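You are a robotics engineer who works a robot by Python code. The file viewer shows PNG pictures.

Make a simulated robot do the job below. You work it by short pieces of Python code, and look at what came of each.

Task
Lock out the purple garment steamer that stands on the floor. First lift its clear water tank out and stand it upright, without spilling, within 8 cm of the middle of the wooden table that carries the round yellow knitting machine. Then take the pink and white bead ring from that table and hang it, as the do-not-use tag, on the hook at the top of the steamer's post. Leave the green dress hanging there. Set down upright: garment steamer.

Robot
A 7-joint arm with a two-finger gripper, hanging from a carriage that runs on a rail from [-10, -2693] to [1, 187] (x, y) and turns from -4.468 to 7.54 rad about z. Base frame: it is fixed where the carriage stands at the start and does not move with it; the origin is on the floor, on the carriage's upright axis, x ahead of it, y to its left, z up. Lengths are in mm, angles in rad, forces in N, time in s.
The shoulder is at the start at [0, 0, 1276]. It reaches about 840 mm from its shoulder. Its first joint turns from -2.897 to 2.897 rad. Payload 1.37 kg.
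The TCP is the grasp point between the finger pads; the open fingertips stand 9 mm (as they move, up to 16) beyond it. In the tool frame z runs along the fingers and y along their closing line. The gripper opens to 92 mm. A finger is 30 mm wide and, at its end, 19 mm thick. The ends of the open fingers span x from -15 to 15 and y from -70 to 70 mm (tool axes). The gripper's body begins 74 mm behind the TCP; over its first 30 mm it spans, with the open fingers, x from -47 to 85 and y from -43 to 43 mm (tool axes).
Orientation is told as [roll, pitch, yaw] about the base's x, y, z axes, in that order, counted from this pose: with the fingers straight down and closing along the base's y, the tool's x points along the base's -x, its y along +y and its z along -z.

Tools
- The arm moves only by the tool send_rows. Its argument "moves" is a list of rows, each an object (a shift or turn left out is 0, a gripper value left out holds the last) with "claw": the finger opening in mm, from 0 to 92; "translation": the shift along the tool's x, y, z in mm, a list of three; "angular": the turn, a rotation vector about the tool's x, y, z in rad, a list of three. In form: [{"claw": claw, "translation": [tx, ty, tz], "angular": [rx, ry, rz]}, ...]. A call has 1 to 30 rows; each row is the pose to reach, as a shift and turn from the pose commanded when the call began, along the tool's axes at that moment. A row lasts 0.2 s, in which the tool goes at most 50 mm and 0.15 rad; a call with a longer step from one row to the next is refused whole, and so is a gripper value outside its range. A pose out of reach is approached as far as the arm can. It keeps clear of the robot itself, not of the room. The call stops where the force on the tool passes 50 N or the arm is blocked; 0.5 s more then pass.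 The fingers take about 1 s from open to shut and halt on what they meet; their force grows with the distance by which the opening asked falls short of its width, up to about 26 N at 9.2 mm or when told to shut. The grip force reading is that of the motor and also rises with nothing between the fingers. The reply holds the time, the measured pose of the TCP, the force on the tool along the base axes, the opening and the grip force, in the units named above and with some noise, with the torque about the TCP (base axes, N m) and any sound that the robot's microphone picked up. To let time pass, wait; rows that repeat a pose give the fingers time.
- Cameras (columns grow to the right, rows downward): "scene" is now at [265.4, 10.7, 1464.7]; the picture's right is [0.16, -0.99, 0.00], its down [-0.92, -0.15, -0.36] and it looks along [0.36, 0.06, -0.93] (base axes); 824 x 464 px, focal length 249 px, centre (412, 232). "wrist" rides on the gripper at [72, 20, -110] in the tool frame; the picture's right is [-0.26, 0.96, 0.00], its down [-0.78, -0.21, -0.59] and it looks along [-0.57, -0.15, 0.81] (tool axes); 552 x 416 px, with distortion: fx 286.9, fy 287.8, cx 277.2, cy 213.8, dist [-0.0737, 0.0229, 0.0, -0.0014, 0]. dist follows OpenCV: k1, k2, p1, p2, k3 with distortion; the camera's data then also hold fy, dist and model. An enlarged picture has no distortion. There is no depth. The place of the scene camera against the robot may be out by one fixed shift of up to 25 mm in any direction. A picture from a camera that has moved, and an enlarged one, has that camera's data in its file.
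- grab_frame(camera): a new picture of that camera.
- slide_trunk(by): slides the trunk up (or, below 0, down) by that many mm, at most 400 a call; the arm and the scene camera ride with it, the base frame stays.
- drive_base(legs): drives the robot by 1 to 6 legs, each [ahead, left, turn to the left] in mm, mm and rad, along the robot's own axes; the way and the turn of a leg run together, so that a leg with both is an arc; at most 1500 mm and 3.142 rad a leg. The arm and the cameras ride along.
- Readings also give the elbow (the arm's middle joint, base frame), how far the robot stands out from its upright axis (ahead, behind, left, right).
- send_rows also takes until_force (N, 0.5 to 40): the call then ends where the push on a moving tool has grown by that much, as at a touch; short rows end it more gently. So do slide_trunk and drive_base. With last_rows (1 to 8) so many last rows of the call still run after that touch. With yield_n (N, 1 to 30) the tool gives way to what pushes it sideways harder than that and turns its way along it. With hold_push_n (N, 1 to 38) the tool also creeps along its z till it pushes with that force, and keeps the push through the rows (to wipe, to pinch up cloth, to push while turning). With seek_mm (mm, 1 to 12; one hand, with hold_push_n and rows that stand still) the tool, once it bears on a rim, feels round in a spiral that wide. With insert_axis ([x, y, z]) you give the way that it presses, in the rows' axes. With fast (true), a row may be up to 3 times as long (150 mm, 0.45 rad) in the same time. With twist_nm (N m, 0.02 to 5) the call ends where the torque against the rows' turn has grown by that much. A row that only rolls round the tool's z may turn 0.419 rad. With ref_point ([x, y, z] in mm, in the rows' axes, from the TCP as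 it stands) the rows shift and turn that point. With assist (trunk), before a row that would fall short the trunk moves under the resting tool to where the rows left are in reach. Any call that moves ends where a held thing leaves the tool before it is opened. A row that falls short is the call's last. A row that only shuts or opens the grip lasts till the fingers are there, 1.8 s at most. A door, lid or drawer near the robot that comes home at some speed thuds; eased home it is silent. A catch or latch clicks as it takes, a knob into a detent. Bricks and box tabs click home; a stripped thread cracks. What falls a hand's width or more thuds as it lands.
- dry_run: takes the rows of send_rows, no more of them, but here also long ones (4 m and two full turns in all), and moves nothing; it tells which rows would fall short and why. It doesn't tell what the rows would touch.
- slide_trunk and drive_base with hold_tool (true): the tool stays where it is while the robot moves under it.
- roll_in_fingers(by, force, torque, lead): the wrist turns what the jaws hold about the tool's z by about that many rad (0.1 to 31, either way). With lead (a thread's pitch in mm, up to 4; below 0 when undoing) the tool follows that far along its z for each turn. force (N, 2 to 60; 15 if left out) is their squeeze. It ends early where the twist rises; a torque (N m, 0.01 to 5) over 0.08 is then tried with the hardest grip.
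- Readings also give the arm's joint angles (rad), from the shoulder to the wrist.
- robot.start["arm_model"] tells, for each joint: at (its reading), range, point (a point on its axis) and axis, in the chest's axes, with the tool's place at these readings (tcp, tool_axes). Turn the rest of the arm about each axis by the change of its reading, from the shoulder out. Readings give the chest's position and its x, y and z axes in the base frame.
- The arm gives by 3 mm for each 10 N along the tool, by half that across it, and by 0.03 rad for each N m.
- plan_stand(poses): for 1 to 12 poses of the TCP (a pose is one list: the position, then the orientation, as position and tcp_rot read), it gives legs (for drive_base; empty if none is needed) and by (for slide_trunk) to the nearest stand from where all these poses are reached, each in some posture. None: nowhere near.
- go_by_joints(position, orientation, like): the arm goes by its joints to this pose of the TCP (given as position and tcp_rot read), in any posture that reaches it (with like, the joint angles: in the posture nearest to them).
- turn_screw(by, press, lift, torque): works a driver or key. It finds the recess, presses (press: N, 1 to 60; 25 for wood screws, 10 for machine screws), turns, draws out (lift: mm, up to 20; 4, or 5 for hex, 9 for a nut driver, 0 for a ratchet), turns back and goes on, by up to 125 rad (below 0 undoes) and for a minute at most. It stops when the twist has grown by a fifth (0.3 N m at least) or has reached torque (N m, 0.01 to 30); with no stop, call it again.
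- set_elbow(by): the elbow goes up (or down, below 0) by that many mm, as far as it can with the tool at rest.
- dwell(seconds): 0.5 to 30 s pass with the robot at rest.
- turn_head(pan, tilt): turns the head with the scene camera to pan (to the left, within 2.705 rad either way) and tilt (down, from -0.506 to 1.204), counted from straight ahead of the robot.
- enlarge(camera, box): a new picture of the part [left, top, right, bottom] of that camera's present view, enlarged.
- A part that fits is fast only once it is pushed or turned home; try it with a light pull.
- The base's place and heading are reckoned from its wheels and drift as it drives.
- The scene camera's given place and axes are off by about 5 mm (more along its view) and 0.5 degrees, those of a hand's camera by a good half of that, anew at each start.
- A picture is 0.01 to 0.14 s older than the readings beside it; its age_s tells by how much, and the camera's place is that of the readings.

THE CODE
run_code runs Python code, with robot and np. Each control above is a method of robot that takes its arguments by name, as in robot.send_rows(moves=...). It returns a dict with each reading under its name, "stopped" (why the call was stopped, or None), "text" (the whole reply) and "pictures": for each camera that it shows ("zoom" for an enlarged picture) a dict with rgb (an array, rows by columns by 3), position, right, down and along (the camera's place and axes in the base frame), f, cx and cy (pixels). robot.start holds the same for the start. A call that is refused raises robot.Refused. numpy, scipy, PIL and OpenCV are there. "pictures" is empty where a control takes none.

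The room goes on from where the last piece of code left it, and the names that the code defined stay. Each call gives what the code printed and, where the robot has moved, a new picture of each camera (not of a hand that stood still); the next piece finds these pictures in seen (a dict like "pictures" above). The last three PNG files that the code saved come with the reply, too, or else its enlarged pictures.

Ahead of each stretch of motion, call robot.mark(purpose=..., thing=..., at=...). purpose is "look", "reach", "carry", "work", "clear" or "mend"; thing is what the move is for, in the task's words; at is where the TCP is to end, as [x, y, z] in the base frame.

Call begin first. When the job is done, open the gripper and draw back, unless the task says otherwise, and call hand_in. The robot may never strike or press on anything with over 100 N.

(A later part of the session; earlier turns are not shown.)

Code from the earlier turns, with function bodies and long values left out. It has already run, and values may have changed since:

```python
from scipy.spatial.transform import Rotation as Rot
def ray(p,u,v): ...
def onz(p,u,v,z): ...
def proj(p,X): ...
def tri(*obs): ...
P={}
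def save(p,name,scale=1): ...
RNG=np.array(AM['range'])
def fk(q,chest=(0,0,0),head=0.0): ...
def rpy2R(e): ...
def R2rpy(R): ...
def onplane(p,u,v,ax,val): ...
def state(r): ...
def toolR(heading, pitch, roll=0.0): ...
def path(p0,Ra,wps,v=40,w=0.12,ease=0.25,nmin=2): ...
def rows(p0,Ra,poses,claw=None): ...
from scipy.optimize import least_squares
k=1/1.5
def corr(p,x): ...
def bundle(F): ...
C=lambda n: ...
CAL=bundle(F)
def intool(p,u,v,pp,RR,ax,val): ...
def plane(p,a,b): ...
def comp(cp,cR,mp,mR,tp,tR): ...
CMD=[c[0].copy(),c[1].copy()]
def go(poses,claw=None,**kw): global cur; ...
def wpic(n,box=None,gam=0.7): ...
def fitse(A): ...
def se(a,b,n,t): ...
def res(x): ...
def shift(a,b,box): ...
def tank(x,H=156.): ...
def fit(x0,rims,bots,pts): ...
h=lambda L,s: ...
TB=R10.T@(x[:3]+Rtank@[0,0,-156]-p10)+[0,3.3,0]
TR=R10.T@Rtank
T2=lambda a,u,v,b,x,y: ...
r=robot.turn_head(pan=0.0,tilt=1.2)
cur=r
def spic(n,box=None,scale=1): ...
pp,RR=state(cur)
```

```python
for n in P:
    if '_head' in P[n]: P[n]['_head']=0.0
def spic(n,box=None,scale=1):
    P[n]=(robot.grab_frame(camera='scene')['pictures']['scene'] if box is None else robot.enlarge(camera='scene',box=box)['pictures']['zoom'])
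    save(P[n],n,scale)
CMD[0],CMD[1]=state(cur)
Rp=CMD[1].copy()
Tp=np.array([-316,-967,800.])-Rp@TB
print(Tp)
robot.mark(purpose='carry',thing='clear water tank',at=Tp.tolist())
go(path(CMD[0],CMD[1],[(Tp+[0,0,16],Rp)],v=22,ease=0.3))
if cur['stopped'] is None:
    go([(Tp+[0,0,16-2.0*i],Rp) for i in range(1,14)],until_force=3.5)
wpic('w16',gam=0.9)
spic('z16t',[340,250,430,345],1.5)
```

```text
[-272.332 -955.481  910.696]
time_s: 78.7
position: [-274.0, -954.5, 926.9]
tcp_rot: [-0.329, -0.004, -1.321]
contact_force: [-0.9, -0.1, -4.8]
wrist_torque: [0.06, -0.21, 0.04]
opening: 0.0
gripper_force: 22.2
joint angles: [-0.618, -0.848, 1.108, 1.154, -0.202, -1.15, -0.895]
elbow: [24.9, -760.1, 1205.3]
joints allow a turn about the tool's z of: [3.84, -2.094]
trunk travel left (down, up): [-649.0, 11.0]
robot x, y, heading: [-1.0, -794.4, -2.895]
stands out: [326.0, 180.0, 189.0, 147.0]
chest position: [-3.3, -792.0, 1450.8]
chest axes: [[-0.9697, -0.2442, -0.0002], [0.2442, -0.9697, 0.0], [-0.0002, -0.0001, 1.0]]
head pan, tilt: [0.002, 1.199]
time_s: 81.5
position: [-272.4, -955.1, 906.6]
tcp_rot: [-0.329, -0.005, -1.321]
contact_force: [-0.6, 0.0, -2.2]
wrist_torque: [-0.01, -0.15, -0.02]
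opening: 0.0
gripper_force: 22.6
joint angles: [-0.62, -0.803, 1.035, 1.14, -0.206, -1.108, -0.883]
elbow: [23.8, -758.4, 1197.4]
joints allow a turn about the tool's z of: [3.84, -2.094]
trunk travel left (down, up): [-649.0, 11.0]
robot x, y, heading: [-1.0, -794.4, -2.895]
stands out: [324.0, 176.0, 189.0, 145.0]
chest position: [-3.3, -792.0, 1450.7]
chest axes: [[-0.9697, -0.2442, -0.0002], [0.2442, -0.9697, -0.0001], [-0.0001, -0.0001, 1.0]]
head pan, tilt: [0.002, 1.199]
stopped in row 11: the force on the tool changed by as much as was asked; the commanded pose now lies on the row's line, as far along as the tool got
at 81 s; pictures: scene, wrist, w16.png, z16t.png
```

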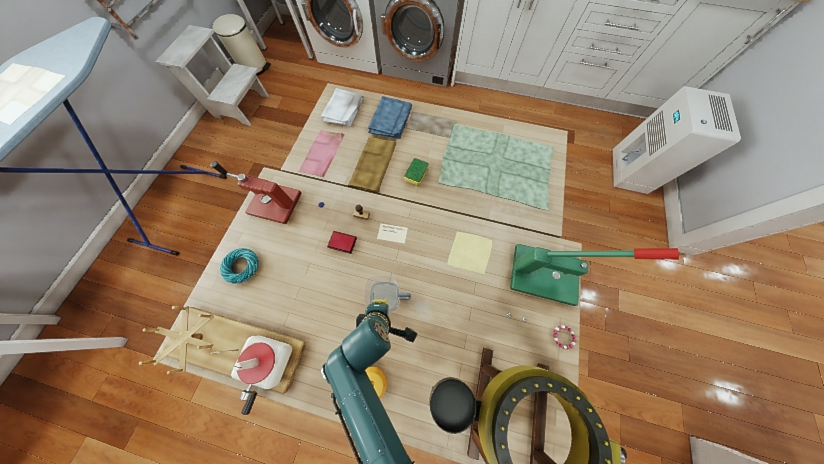

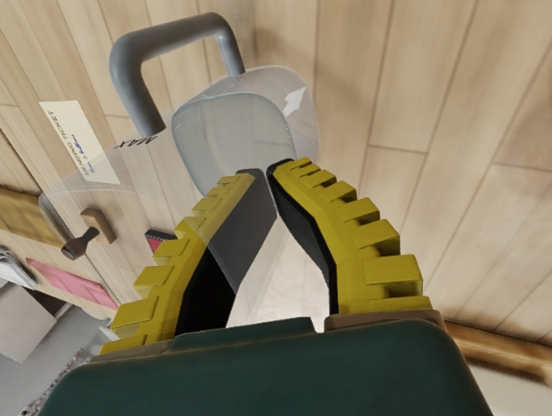

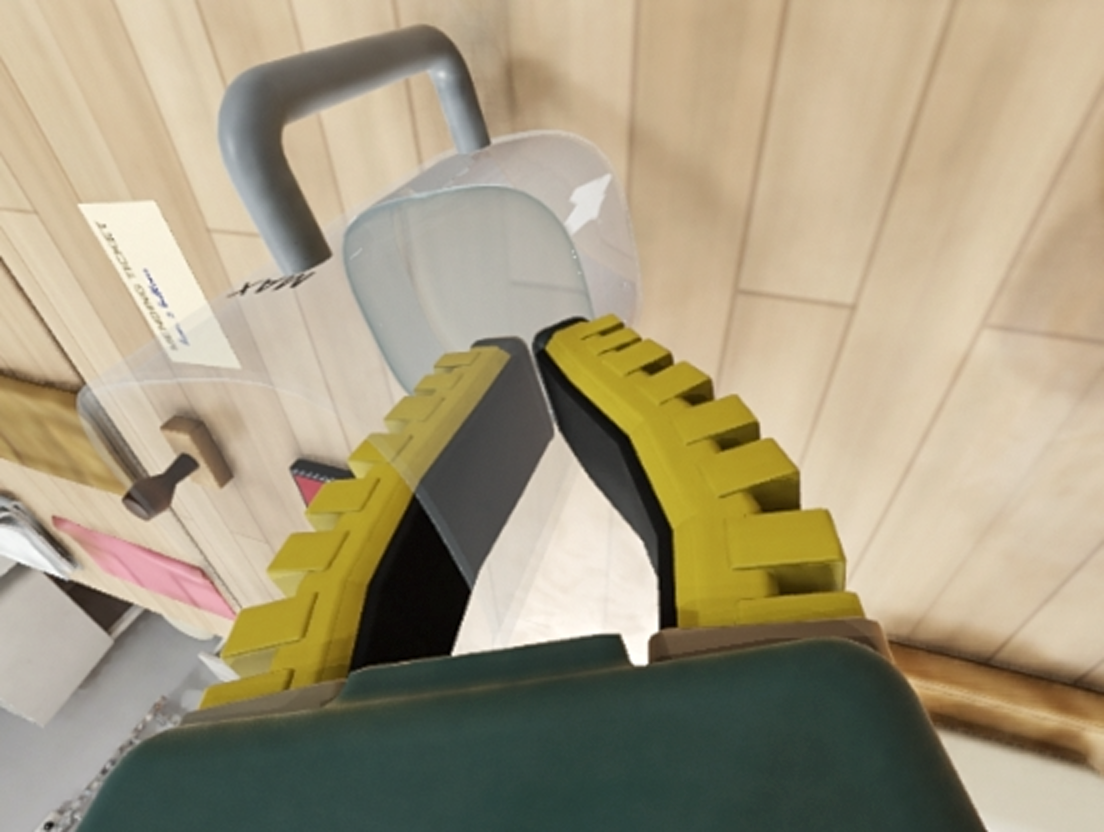

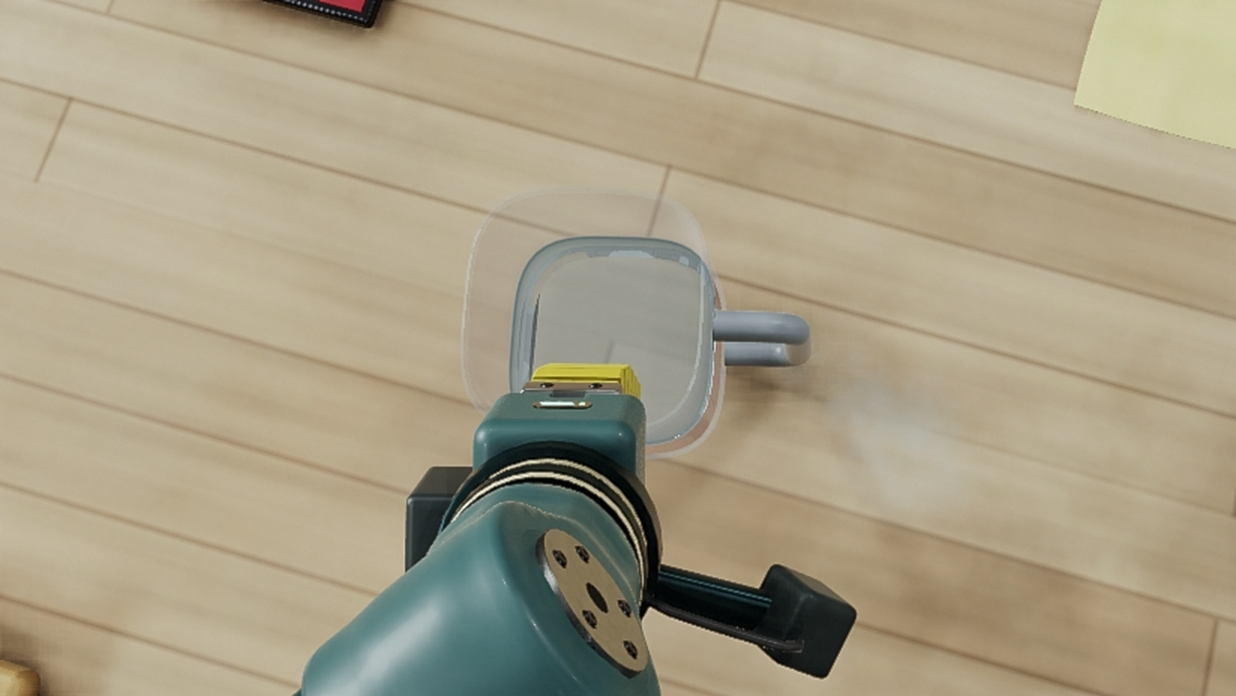

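```python
p0=CMD[0].copy()-[0,0,1.2]
robot.mark(purpose='clear',thing='clear water tank',at=[-275,-950,1135])
inw=Rp@TB;inw[2]=0;inw/=np.linalg.norm(inw)
yaw=R2rpy(Rp)[2];Rv=rpy2R([0,0,yaw])
ps=[(p0,Rp),(p0+inw*0.5,Rp),(p0+inw*1.5,Rp),(p0+inw*3,Rp),(p0+inw*3+[0,0,1],Rp)]
cl=[0,10,24,40,50]
p2_=path(ps[-1][0],Rp,[(p0+inw*2+[0,0,90],Rp),((-275,-950,1135),Rv)],v=30,w=0.1)
print(robot.dry_run(moves=rows(CMD[0],CMD[1],ps+p2_))['text'])
cl+=[52 if pp[2]<1000 else min(88,52+(pp[2]-1000)*0.4) for pp,RR in p2_]
go(ps+p2_,claw=cl)
spic('z17t',[340,250,430,345],1.5)
wpic('w17',gam=1.0)
q=C('s15')
print('foot bar',onz(q,1085/2,728/2,815),onz(q,975/2,697/2,815),'machine',onz(q,1095/2,757/2,1040),onz(q,1095/2,733/2,1000),onz(q,985/2,880/2,1040),'press',onz(q,1155/2,610/2,815))
q=C('z15r');B=np.array([onz(q,u*k,v*k,801.5) for u,v in [(598,253),(640,264),(676,288),(705,323),(723,365),(726,408),(715,447),(690,474),(657,489),(615,488),(572,469),(537,437),(514,397),(503,353),(508,311),(528,278),(558,259)]])
print(B.mean(0),np.linalg.norm(B-B.mean(0),axis=1))
```

```text
every row is in reach
time_s: 85.8
position: [-275.9, -950.0, 1135.0]
tcp_rot: [0.002, 0.006, -1.325]
contact_force: [-0.6, 0.0, 0.7]
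wrist_torque: [0.0, -0.02, 0.02]
opening: 87.8
gripper_force: 0.1
joint angles: [-0.475, -0.763, 1.616, 1.175, -0.002, -2.032, -1.094]
elbow: [-27.3, -810.6, 1261.6]
joints allow a turn about the tool's z of: [4.014, -1.92]
trunk travel left (down, up): [-649.0, 11.0]
robot x, y, heading: [-1.0, -794.4, -2.895]
stands out: [371.0, 179.0, 190.0, 124.0]
chest position: [-3.5, -792.1, 1450.8]
chest axes: [[-0.9697, -0.2442, 0.0], [0.2442, -0.9697, 0.0], [0.0, 0.0, 1.0]]
head pan, tilt: [0.002, 1.199]
foot bar [-248.671 -463.568  815.   ] [-249.421 -626.381  815.   ] machine [-223.785 -560.567 1040.   ] [-246.366 -541.828 1000.   ] [ -90.626 -658.025 1040.   ] press [-446.367 -366.795  815.   ]
[-341.874 -395.127  801.5  ] [29.26  29.232 29.168 29.092 29.095 28.944 29.145 29.006 29.298 29.411
 29.409 29.428 29.28  29.511 29.577 29.491 29.259]
at 86 s; pictures: scene, wrist, z17t.png, w17.png
```

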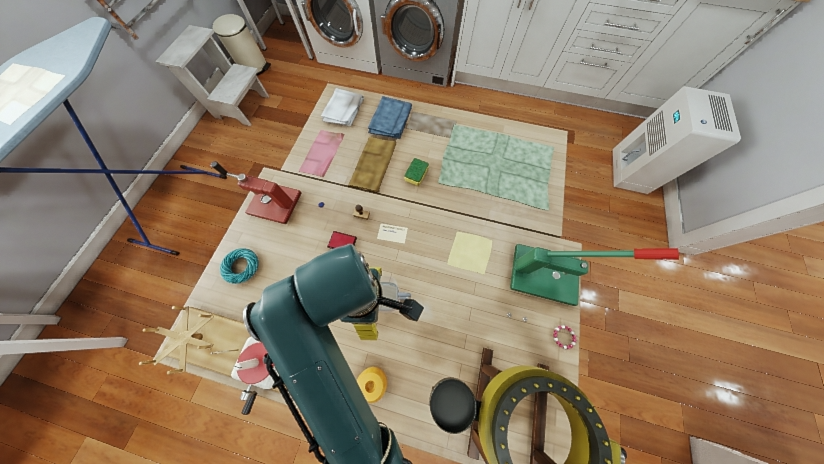

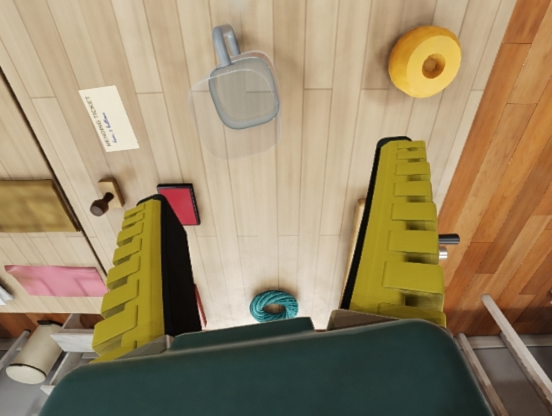

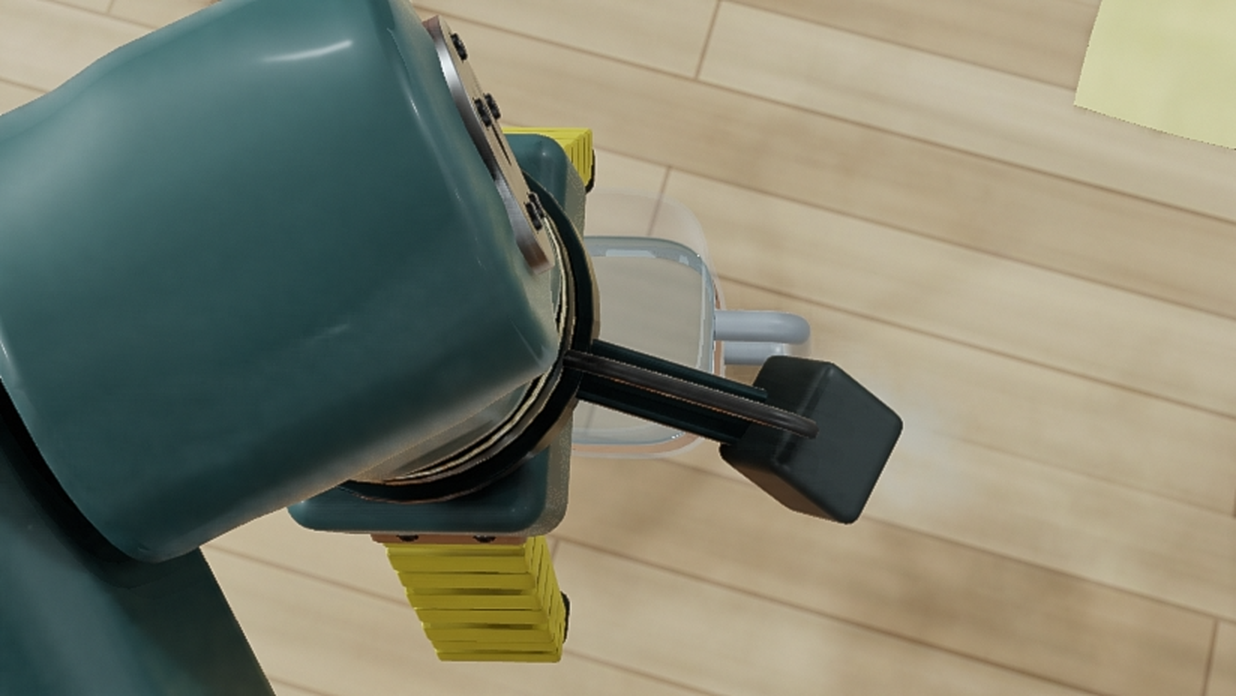

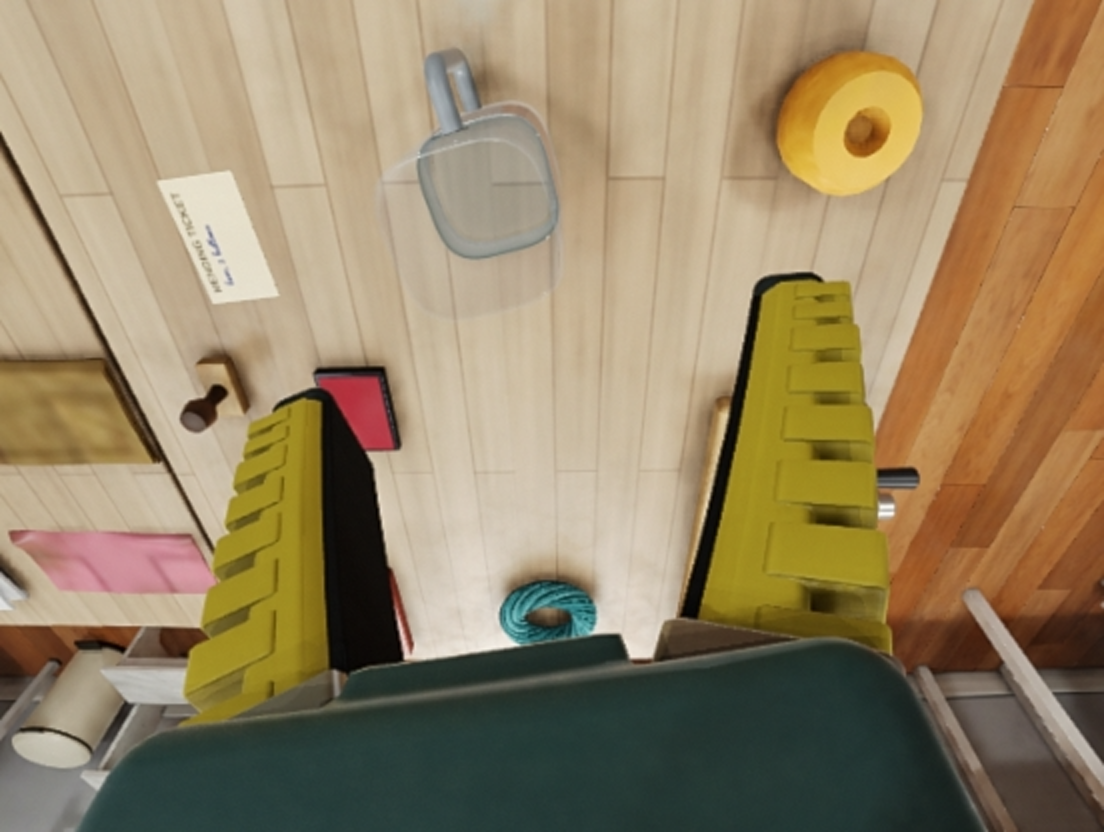

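```python
print('tank',onz(P['w17'],505/2,160/2,797))
print('tip',tri((C('s1'),303,3),(C('z2'),454.5,106)),'hanger',tri((C('s1'),311,130),(C('z2'),409,397)))
print('root',onplane(C('z2'),342,176,1,515), 'tipdia',np.linalg.norm(onplane(C('z2'),410,106,1,335)-onplane(C('z2'),499,106,1,335)))
def ik(pt,Rt_,chest,head,qi,wt=0.0):
    def f(q):
        p_,R_,_=fk(q,chest,head)
        return np.r_[(p_-pt)/5,Rot.from_matrix(R_.T@Rt_).as_rotvec()*50,0.05*(q-qi)]
    s=least_squares(f,np.clip(qi,RNG[:,0]+.06,RNG[:,1]-.06),bounds=(RNG[:,0]+.05,RNG[:,1]-.05))
    return s.x,np.linalg.norm(s.fun[:6])
Rh=toolR(np.pi/2,np.radians(5))
for yr in (-250,-200,-150,-100,-50):
    q,e=ik(np.array([301,355,1640.]),Rh,(0,yr,1451),np.radians(104),np.array([1.0,1.0,0.6,0.8,0.8,-1,-0.8]))
    q2,e2=ik(np.array([301,230,1640.]),Rh,(0,yr,1451),np.radians(104),q)
    q3,e3=ik(np.array([-342,-396,808.]),Rv,(0,yr,1451),-2.895,np.array(cur['joint angles']))
    print(yr,q,round(e,2),q2,round(e2,2),q3,round(e3,2))
print(robot.plan_stand(poses=[[301,355,1640]+list(R2rpy(Rh)),[301,250,1640]+list(R2rpy(Rh))]))
```

```text
tank [-311.012 -959.993  797.   ]
tip (array([ 302.824,  337.929, 1640.687]), [0.2, 0.2]) hanger (array([ 302.047,  382.771, 1558.055]), [0.3, 0.3])
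root [ 302.197  515.    1639.233] tipdia 24.08860874780753
-250 [ 0.809  1.038  0.778  0.794  0.605 -1.211 -0.294] 0.0 [ 0.995  0.709  1.047  1.137  0.752 -1.476 -0.169] 0.0 [-0.32   0.005  0.604  0.519  0.    -1.129 -1.253] 0.0
-200 [ 0.872  0.884  0.907  0.942  0.647 -1.329 -0.242] 0.0 [ 1.102  0.615  1.126  1.239  0.854 -1.553 -0.121] 0.0 [-0.428  0.153  0.486  0.468  0.    -1.107 -1.145] 0.0
-150 [ 0.95   0.762  1.004  1.077  0.711 -1.431 -0.194] 0.0 [ 1.234  0.541  1.186  1.331  0.985 -1.612 -0.07 ] 0.0 [-0.521  0.374  0.282  0.403  0.    -1.06  -1.052] 0.0
-100 [ 1.046  0.663  1.081  1.197  0.799 -1.518 -0.144] 0.0 [ 1.394  0.486  1.228  1.404  1.148 -1.649 -0.021] 0.0 [-0.602  0.815 -0.221  0.341 -0.001 -0.926 -0.97 ] 0.88
-50 [ 1.165  0.584  1.141  1.302  0.916 -1.589 -0.091] 0.0 [ 1.58   0.452  1.253  1.455  1.337 -1.662  0.018] 0.0 [-0.675  0.841 -0.222  0.34  -0.005 -0.906 -0.894] 5.15
{'stopped': None, 'text': 'legs: [[-145.6, -568.0, 0.0]]\nby: 0.0', 'legs': [[-145.6, -568.0, 0.0]], 'by': 0.0, 'pictures': {}}
at 86 s; pictures: scene, wrist
```

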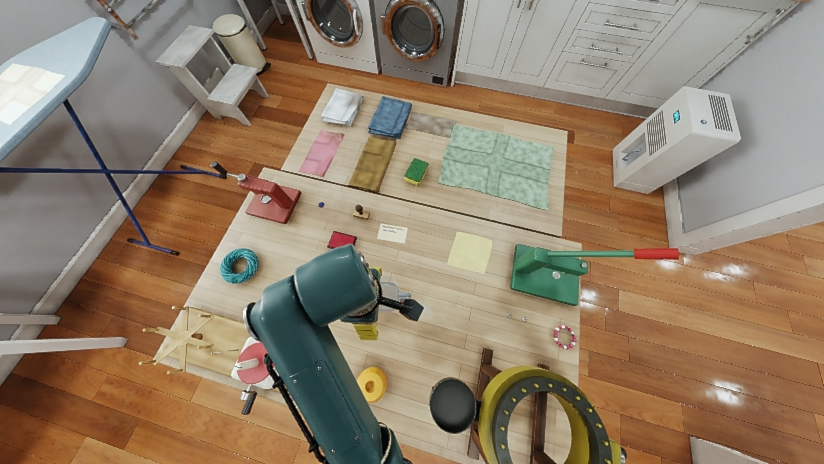

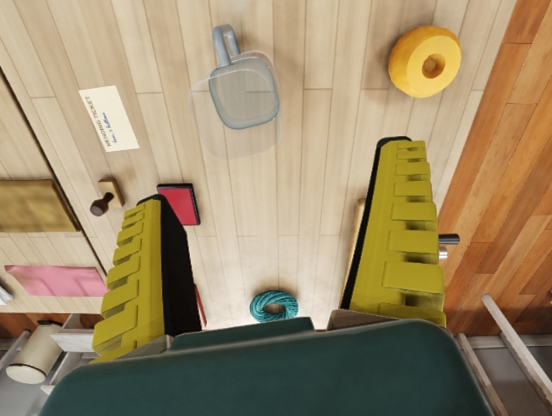

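```python
robot.mark(purpose='reach',thing='pink and white bead ring',at=[-342,-396,808])
d=604
r=robot.drive_base(legs=[[-0.2479*d,-0.9688*d,0]]);cur=r
print(r['text'])
spic('s18',scale=2)
wpic('w18',gam=1.0)
```

```text
time_s: 89.2
position: [-272.0, -341.9, 1134.6]
tcp_rot: [0.001, 0.002, -1.323]
contact_force: [-0.7, -0.7, 0.6]
wrist_torque: [-0.01, 0.0, 0.01]
opening: 87.8
gripper_force: 0.2
joint angles: [-0.475, -0.778, 1.639, 1.157, -0.002, -2.019, -1.094]
elbow: [-27.1, -202.2, 1263.9]
trunk travel left (down, up): [-649.0, 11.0]
robot x, y, heading: [0.2, -185.8, -2.892]
stands out: [371.0, 181.0, 190.0, 125.0]
chest position: [-0.9, -182.0, 1450.0]
chest axes: [[-0.969, -0.2472, 0.0], [0.2472, -0.969, 0.0], [0.0, 0.0, 1.0]]
head pan, tilt: [0.002, 1.199]
at 89 s; pictures: scene, wrist, s18.png, w18.png
```

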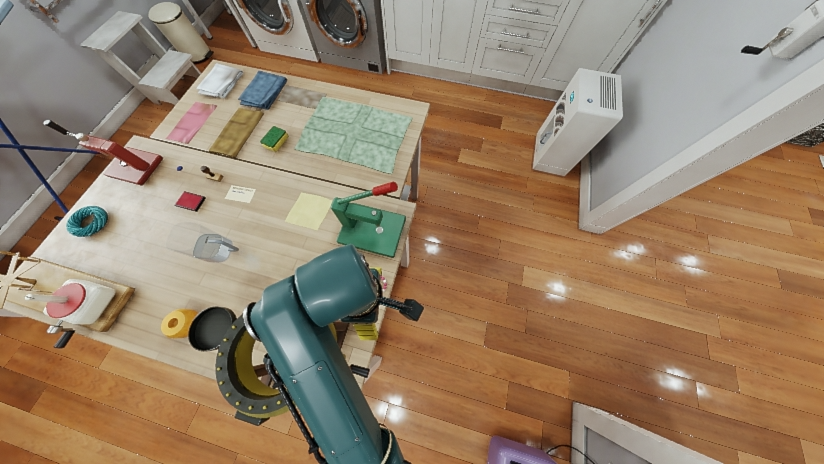

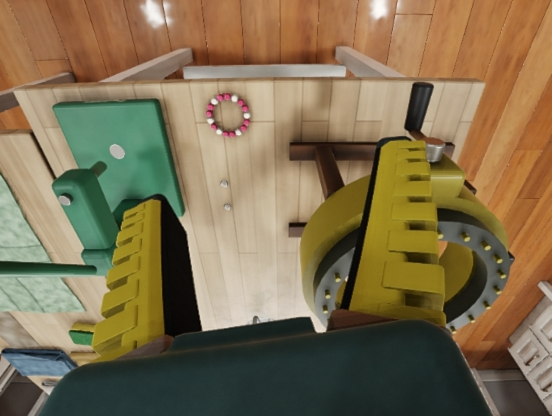

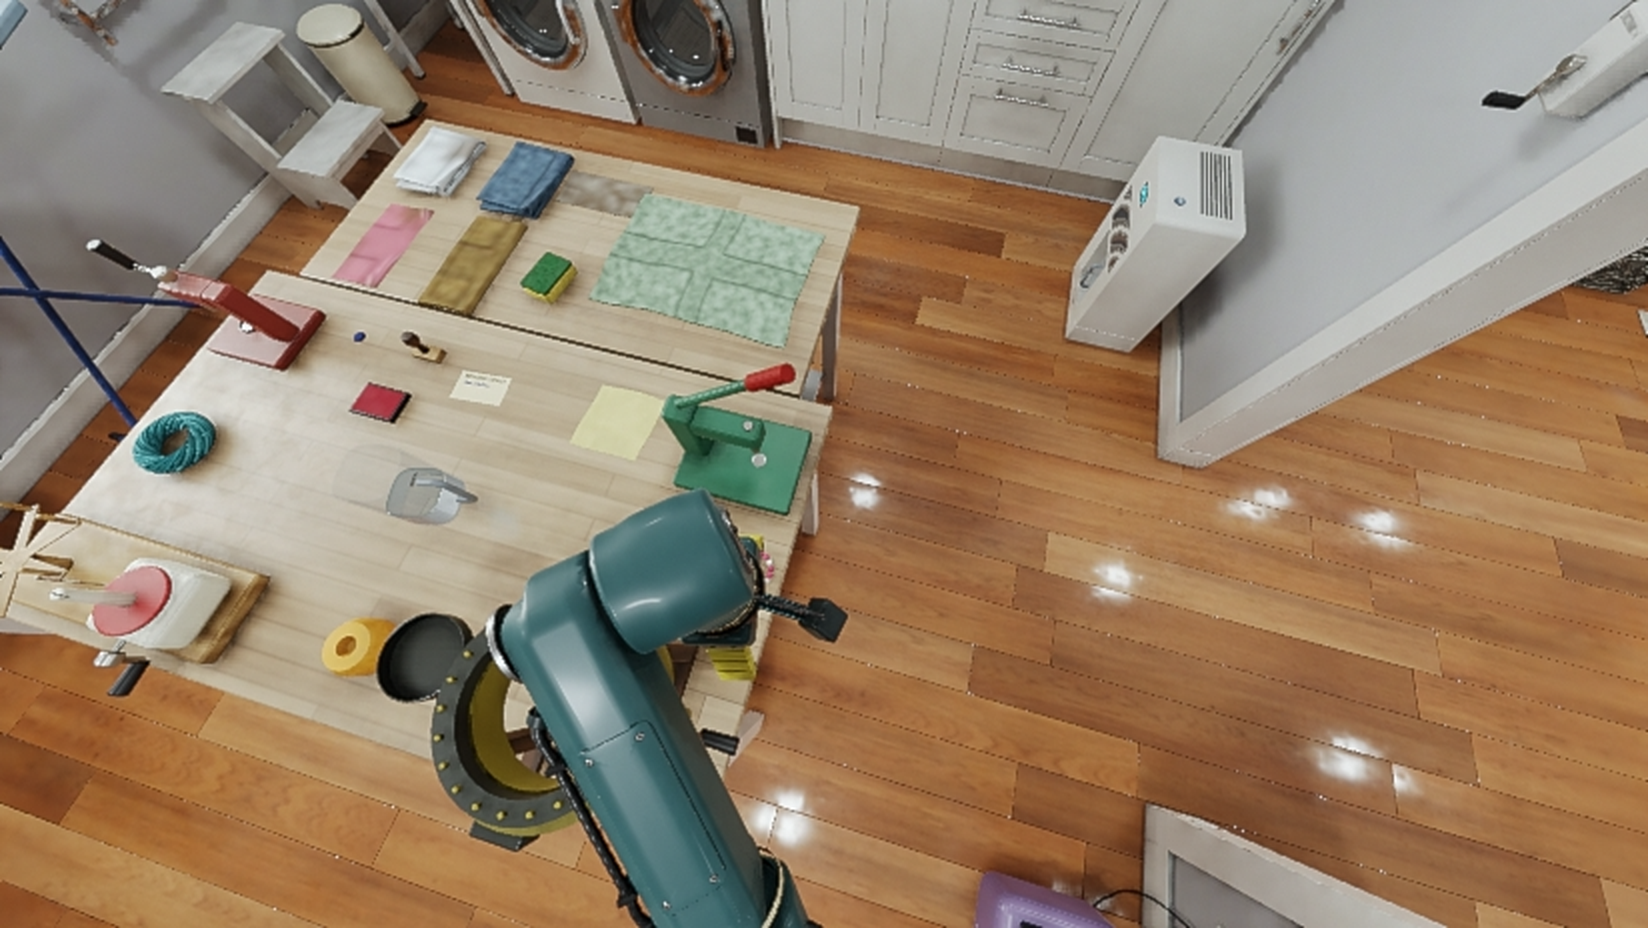

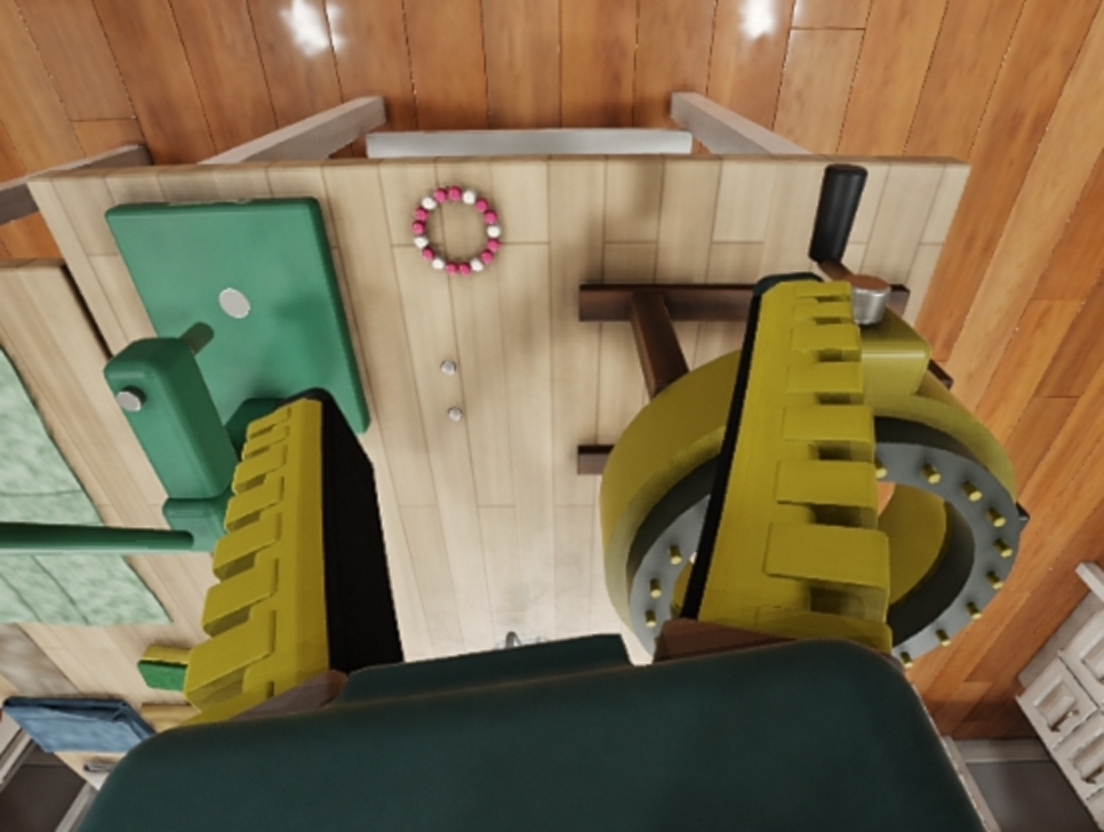

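```python
wpic('w18z',[195,82,263,150],1.0)
pp,RR=state(cur)
print('ring',onz(P['w18'],457/2,231/2,801.5),tri((P['w18'],457/2,231/2),(C('s15'),1129.5/2,674/2)))
print('studs',tri((P['w18'],448.5/2,367.5/2),(C('s15'),1049.5/2,637.5/2)))
def circ(A):
    s=least_squares(lambda x:np.linalg.norm(A[:,:2]-x[:2],axis=1)-x[2],np.r_[A[:,:2].mean(0),50]);return s.x,np.abs(s.fun).max()
pg=[(880,468),(932,473),(973,491),(997,516),(1004,548),(997,578),(976,610),(943,637),(676,553),(655,587),(652,618)]
pg2=[(1073,771),(1102,771),(1130,779),(1157,796),(1180,821),(1199,852),(1211,887),(1047,780),(1027,798),(1012,825),(1003,857),(1001,891)]
for z in (1020,1035,1050):
    print(z,circ(np.array([onz(P['w18'],u/2,v/2,z) for u,v in pg])),circ(np.array([onz(C('s15'),u/2,v/2,z) for u,v in pg2])))
_,_,J=fk(np.array(cur['joint angles']),cur['chest position'],cur['robot x, y, heading'][2])
print(J[3:],'flange',onz(C('s18'),490/2,630/2,J[5][2]),'motor end',onz(C('s18'),755/2,570/2,J[5][2]))
q3,e3=ik(np.array([-342,-396,808.]),Rv,cur['chest position'],-2.892,np.array(cur['joint angles']))
print(q3,fk(q3,cur['chest position'],-2.892)[2])
```

```text
ring [-346.798 -401.142  801.5  ] (array([-343.097, -398.977,  808.906]), [2.4, 2.4])
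studs (array([-365.888, -520.681,  803.073]), [1.7, 1.7])
1020 (array([-103.621, -568.642,  109.781]), np.float64(1.0672672631785787)) (array([-107.187, -531.187,  105.257]), np.float64(1.4380900263920182))
1035 (array([-114.696, -548.561,  102.456]), np.float64(0.9960528070022576)) (array([-110.624, -539.224,  102.699]), np.float64(1.403143426916003))
1050 (array([-125.771, -528.48 ,   95.131]), np.float64(0.9248383560767905)) (array([-114.061, -547.261,  100.142]), np.float64(1.3681968386547965))
[[ -24.65  -203.002 1264.042]
 [ -98.956 -268.803 1272.745]
 [-272.614 -341.897 1358.499]
 [-272.655 -341.764 1288.499]] flange [-213.108 -428.068 1358.499] motor end [-278.953 -301.365 1358.499]
[-0.461  0.209  0.446  0.441  0.    -1.096 -1.109] [[  -0.9   -182.    1548.3  ]
 [  -0.9   -182.    1450.   ]
 [ -25.356 -203.059 1297.528]
 [-118.447 -283.183 1195.309]
 [-169.15  -326.85  1121.489]
 [-342.02  -396.    1031.001]
 [-342.013 -396.003  961.001]]
at 89 s; pictures: w18z.png
```

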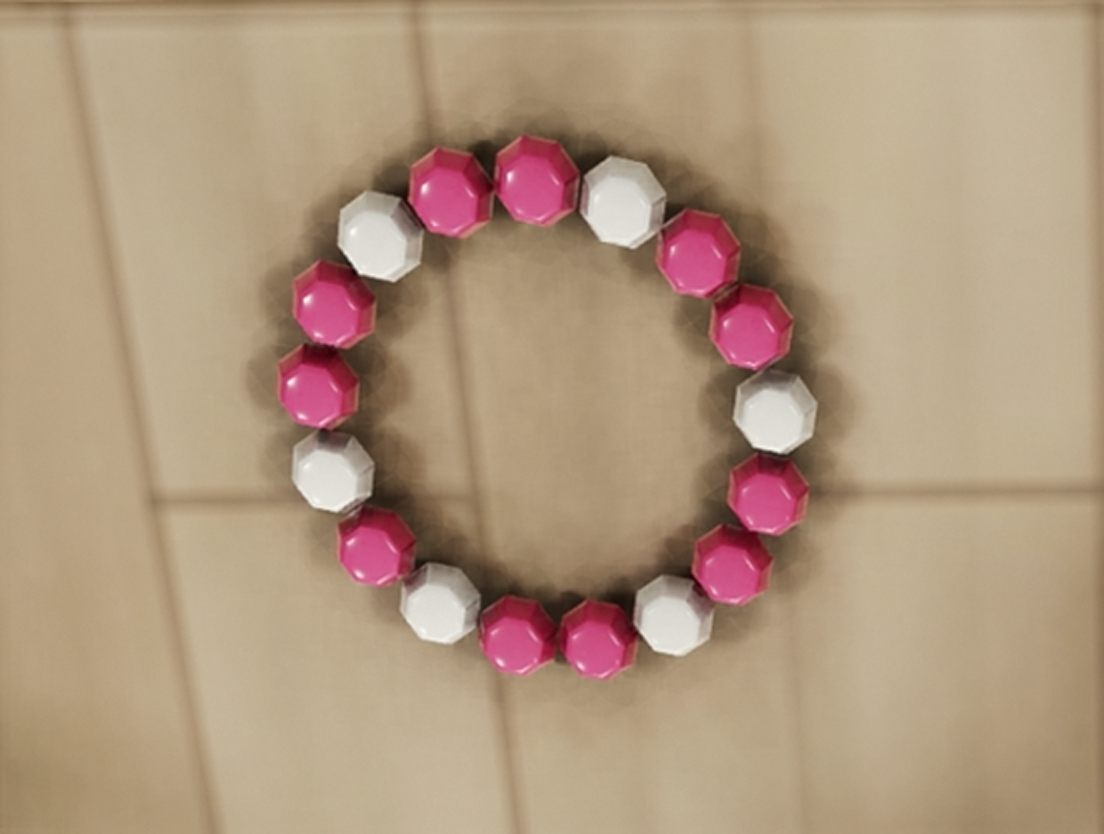

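```python
bp=[(537,181),(623,202),(698,253),(751,327),(776,412),(768,495),(733,564),(674,616),(598,639),(518,636),(440,604),(376,547),(333,471),(318,387),(334,305),(380,237),(451,193)]
B=np.array([onz(P['w18z'],u/2,v/2,801.5) for u,v in bp]);cc,e=circ(B);print(cc,e)
ang=np.degrees(np.arctan2(B[:,1]-cc[1],B[:,0]-cc[0]));print(np.sort(ang).round(0))
best=[]
for a in np.arange(0,32,1.0):
    u=np.array([np.cos(np.radians(a)),np.sin(np.radians(a))]);s_=np.sort((B[:,:2]-cc[:2])@u)
    best.append((a,round(s_[-1]-s_[0],2),round(s_[-1]-s_[-2],2),round(s_[1]-s_[0],2)))
print(best)
CMD[0],CMD[1]=state(cur)
Rr=rpy2R([0,0,np.radians(14-90)])
A1=np.array([-343.5,-399,875.])
ps=path(CMD[0],CMD[1],[(A1,Rr)],v=35)
print(robot.dry_run(moves=rows(CMD[0],CMD[1],ps+[(A1-[0,0,70],Rr)]))['text'])
go(ps)
wpic('w19',gam=1.0)
spic('z19',[290,220,430,380],1.5)
```

```text
[-347.076 -401.663   29.268] 0.16862081091776915
[-168. -147. -126. -105.  -84.  -62.  -41.  -20.    1.   23.   44.   65.
   86.  107.  129.  150.  171.]
[(np.float64(0.0), np.float64(58.23), np.float64(1.87), np.float64(0.26)), (np.float64(1.0), np.float64(58.15), np.float64(2.06), np.float64(0.08)), (np.float64(2.0), np.float64(58.16), np.float64(1.96), np.float64(0.11)), (np.float64(3.0), np.float64(58.23), np.float64(1.77), np.float64(0.3)), (np.float64(4.0), np.float64(58.29), np.float64(1.58), np.float64(0.48)), (np.float64(5.0), np.float64(58.32), np.float64(1.39), np.float64(0.67)), (np.float64(6.0), np.float64(58.34), np.float64(1.2), np.float64(0.86)), (np.float64(7.0), np.float64(58.34), np.float64(1.02), np.float64(1.04)), (np.float64(8.0), np.float64(58.32), np.float64(0.83), np.float64(1.23)), (np.float64(9.0), np.float64(58.29), np.float64(0.64), np.float64(1.41)), (np.float64(10.0), np.float64(58.23), np.float64(0.45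), np.float64(1.6)), (np.float64(11.0), np.float64(58.16), np.float64(0.26), np.float64(1.78)), (np.float64(12.0), np.float64(58.07), np.float64(0.07), np.float64(1.93)), (np.float64(13.0), np.float64(58.09), np.float64(0.12), np.float64(1.75)), (np.float64(14.0), np.float64(58.15), np.float64(0.32), np.float64(1.56)), (np.float64(15.0), np.float64(58.2), np.float64(0.51), np.float64(1.37)), (np.float64(16.0), np.float64(58.23), np.float64(0.7), np.float64(1.19)), (np.float64(17.0), np.float64(58.25), np.float64(0.89), np.float64(1.0)), (np.float64(18.0), np.float64(58.24), np.float64(1.07), np.float64(0.81)), (np.float64(19.0), np.float64(58.22), np.float64(1.26), np.float64(0.62)), (np.float64(20.0), np.float64(58.18), np.float64(1.45), np.float64(0.43)), (np.float64(21.0), np.float64(58.12), np.float64(1.64), np.float64(0.24)), (np.float64(22.0), np.float64(58.04), np.float64(1.83), np.float64(0.06)), (np.float64(23.0), np.float64(58.08), np.float64(1.86), np.float64(0.13)), (np.float64(24.0), np.float64(58.16), np.float64(1.67), np.float64(0.32)), (np.float64(25.0), np.float64(58.22), np.float64(1.48), np.float64(0.51)), (np.float64(26.0), np.float64(58.26), np.float64(1.3), np.float64(0.7)), (np.float64(27.0), np.float64(58.29), np.float64(1.11), np.float64(0.89)), (np.float64(28.0), np.float64(58.29), np.float64(0.92), np.float64(1.08)), (np.float64(29.0), np.float64(58.28), np.float64(0.73), np.float64(1.26)), (np.float64(30.0), np.float64(58.25), np.float64(0.54), np.float64(1.45)), (np.float64(31.0), np.float64(58.21), np.float64(0.35), np.float64(1.64))]
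every row is in reach
time_s: 91.9
position: [-343.0, -398.6, 875.4]
tcp_rot: [0.003, 0.004, -1.323]
contact_force: [-0.8, -0.1, -0.4]
wrist_torque: [-0.01, 0.0, -0.03]
opening: 87.8
gripper_force: 0.2
joint angles: [-0.463, -0.035, 0.84, 0.487, -0.002, -1.297, -1.107]
elbow: [-100.0, -269.9, 1210.2]
joints allow a turn about the tool's z of: [4.014, -1.745]
trunk travel left (down, up): [-649.0, 11.0]
robot x, y, heading: [0.3, -185.4, -2.892]
stands out: [454.0, 94.0, 226.0, 110.0]
chest position: [-0.8, -181.6, 1450.0]
chest axes: [[-0.969, -0.2472, -0.0001], [0.2472, -0.969, 0.0], [0.0, 0.0, 1.0]]
head pan, tilt: [0.002, 1.199]
at 92 s; pictures: scene, wrist, w19.png, z19.png
```

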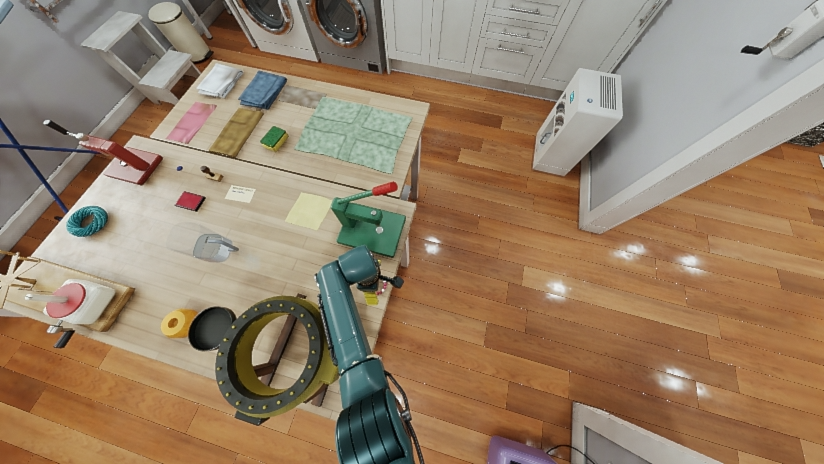

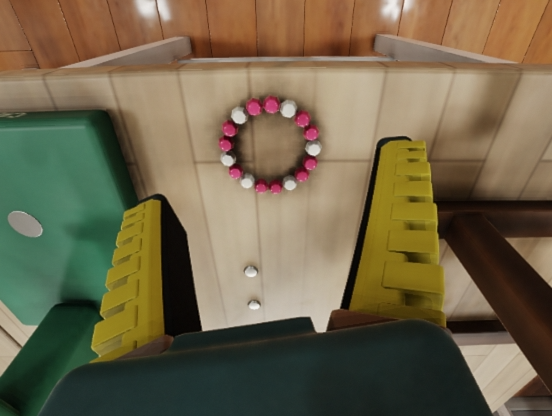

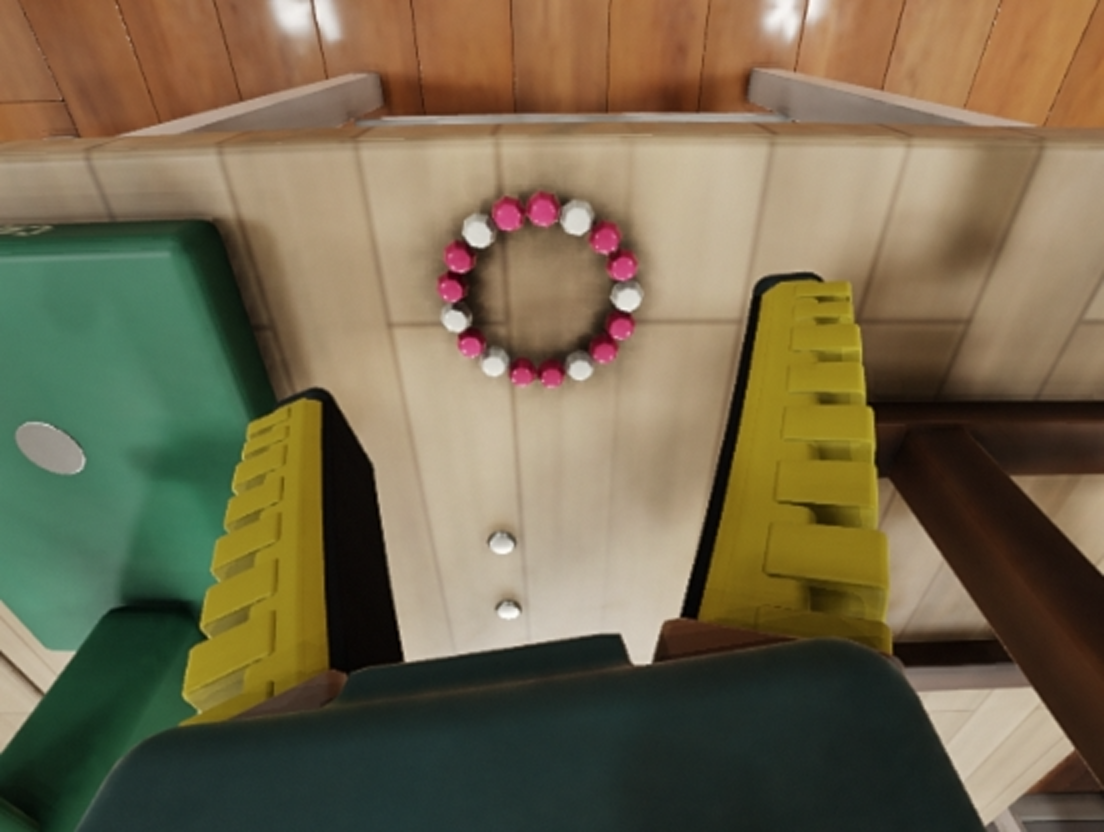

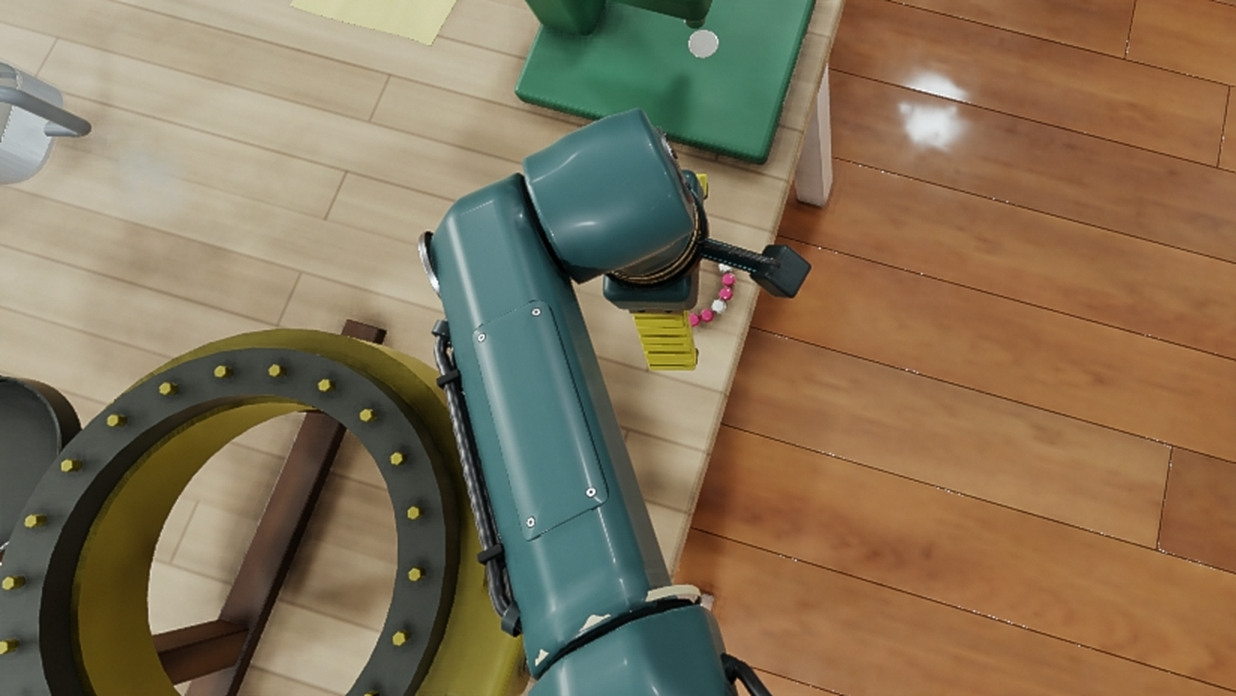

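```python
bq=[(543,208),(576,217),(604,238),(623,266),(627,296),(621,327),(604,350),(580,366),(552,375),(522,373),(494,363),(471,343),(456,318),(451,288),(459,257),(478,231),(508,213)]
pp,RR=state(cur)
for z in (797,800,803,806):
    print(z,circ(np.array([onz(P['w18z'],u/2,v/2,z) for u,v in bp])),circ(np.array([onz(P['w19'],u/2,v/2,z) for u,v in bq])))
print(RR.T@(P['w19']['position']-pp),pp)
for uv in [(322,400),(760,290),(318,389),(765,277)]: print(intool(P['w19'],uv[0]/2,uv[1]/2,pp,RR,0,14))
print(intool(P['w19'],373/2,468/2,pp,RR,0,-14))
bd=np.linalg.norm(onz(P['w18z'],734/2,412/2,801.5)-onz(P['w18z'],817/2,412/2,801.5));print('bead',bd)
```

```text
797 (array([-347.863, -403.023,   29.565]), np.float64(0.17033250890120044)) (array([-347.099, -404.361,   30.562]), np.float64(0.4267440367011197))
800 (array([-347.339, -402.116,   29.367]), np.float64(0.1691913753738561)) (array([-347.001, -403.082,   30.071]), np.float64(0.4198905457341908))
803 (array([-346.814, -401.21 ,   29.169]), np.float64(0.16805024648159161)) (array([-346.903, -401.802,   29.58 ]), np.float64(0.4130370548040325))
806 (array([-346.29 , -400.303,   28.971]), np.float64(0.16690912214505715)) (array([-346.805, -400.523,   29.089]), np.float64(0.4061835639497815))
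[  71.585   20.388 -108.054] [-343.  -398.6  875.4]
[ 14.    -52.889   5.91 ]
[14.    50.628  7.55 ]
[ 14.    -56.37   12.297]
[14.    53.415 13.23 ]
[-14.    -55.022  13.563]
bead 10.644384414509686
at 92 s; pictures: none, as the robot has not moved
```

```python
Rr=rpy2R([-0.002,-0.003,np.radians(12-90)])
A2=np.array([-345.8,-400.4,824.])
robot.mark(purpose='reach',thing='pink and white bead ring',at=[-345.5,-400,812])
ps=path(CMD[0],CMD[1],[(A2,Rr)],v=20)
go(ps,claw=np.linspace(86,78,len(ps)))
go([(A2-[0,0,1.5*i],Rr) for i in range(1,16)],until_force=3)
wpic('w20',gam=1.0)
```

```text
time_s: 93.1
position: [-344.6, -401.4, 825.8]
tcp_rot: [-0.002, -0.002, -1.359]
contact_force: [0.2, -0.1, 0.1]
wrist_torque: [0.03, -0.02, 0.02]
opening: 78.5
gripper_force: 1.4
joint angles: [-0.464, 0.147, 0.606, 0.372, 0.002, -1.121, -1.072]
elbow: [-116.8, -282.0, 1204.1]
joints allow a turn about the tool's z of: [4.014, -1.92]
trunk travel left (down, up): [-649.0, 11.0]
robot x, y, heading: [0.3, -185.4, -2.892]
stands out: [449.0, 94.0, 228.0, 110.0]
chest position: [-0.9, -181.6, 1450.0]
chest axes: [[-0.969, -0.2472, 0.0], [0.2472, -0.969, 0.0], [0.0, 0.0, 1.0]]
head pan, tilt: [0.002, 1.199]
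time_s: 95.6
position: [-345.6, -401.6, 813.2]
tcp_rot: [-0.001, -0.002, -1.359]
contact_force: [-0.4, -0.1, 0.6]
wrist_torque: [0.02, -0.01, 0.01]
opening: 78.5
gripper_force: 1.4
joint angles: [-0.463, 0.215, 0.524, 0.337, 0.002, -1.072, -1.073]
elbow: [-126.8, -290.3, 1206.3]
joints allow a turn about the tool's z of: [4.014, -1.92]
trunk travel left (down, up): [-649.0, 11.0]
robot x, y, heading: [0.3, -185.4, -2.892]
stands out: [450.0, 94.0, 228.0, 110.0]
chest position: [-0.8, -181.6, 1449.9]
chest axes: [[-0.969, -0.2472, 0.0], [0.2472, -0.969, 0.0], [0.0, 0.0, 1.0]]
head pan, tilt: [0.002, 1.199]
stopped in row 10: the force on the tool changed by as much as was asked; the commanded pose now lies on the row's line, as far along as the tool got
at 96 s; pictures: scene, wrist, w20.png
```

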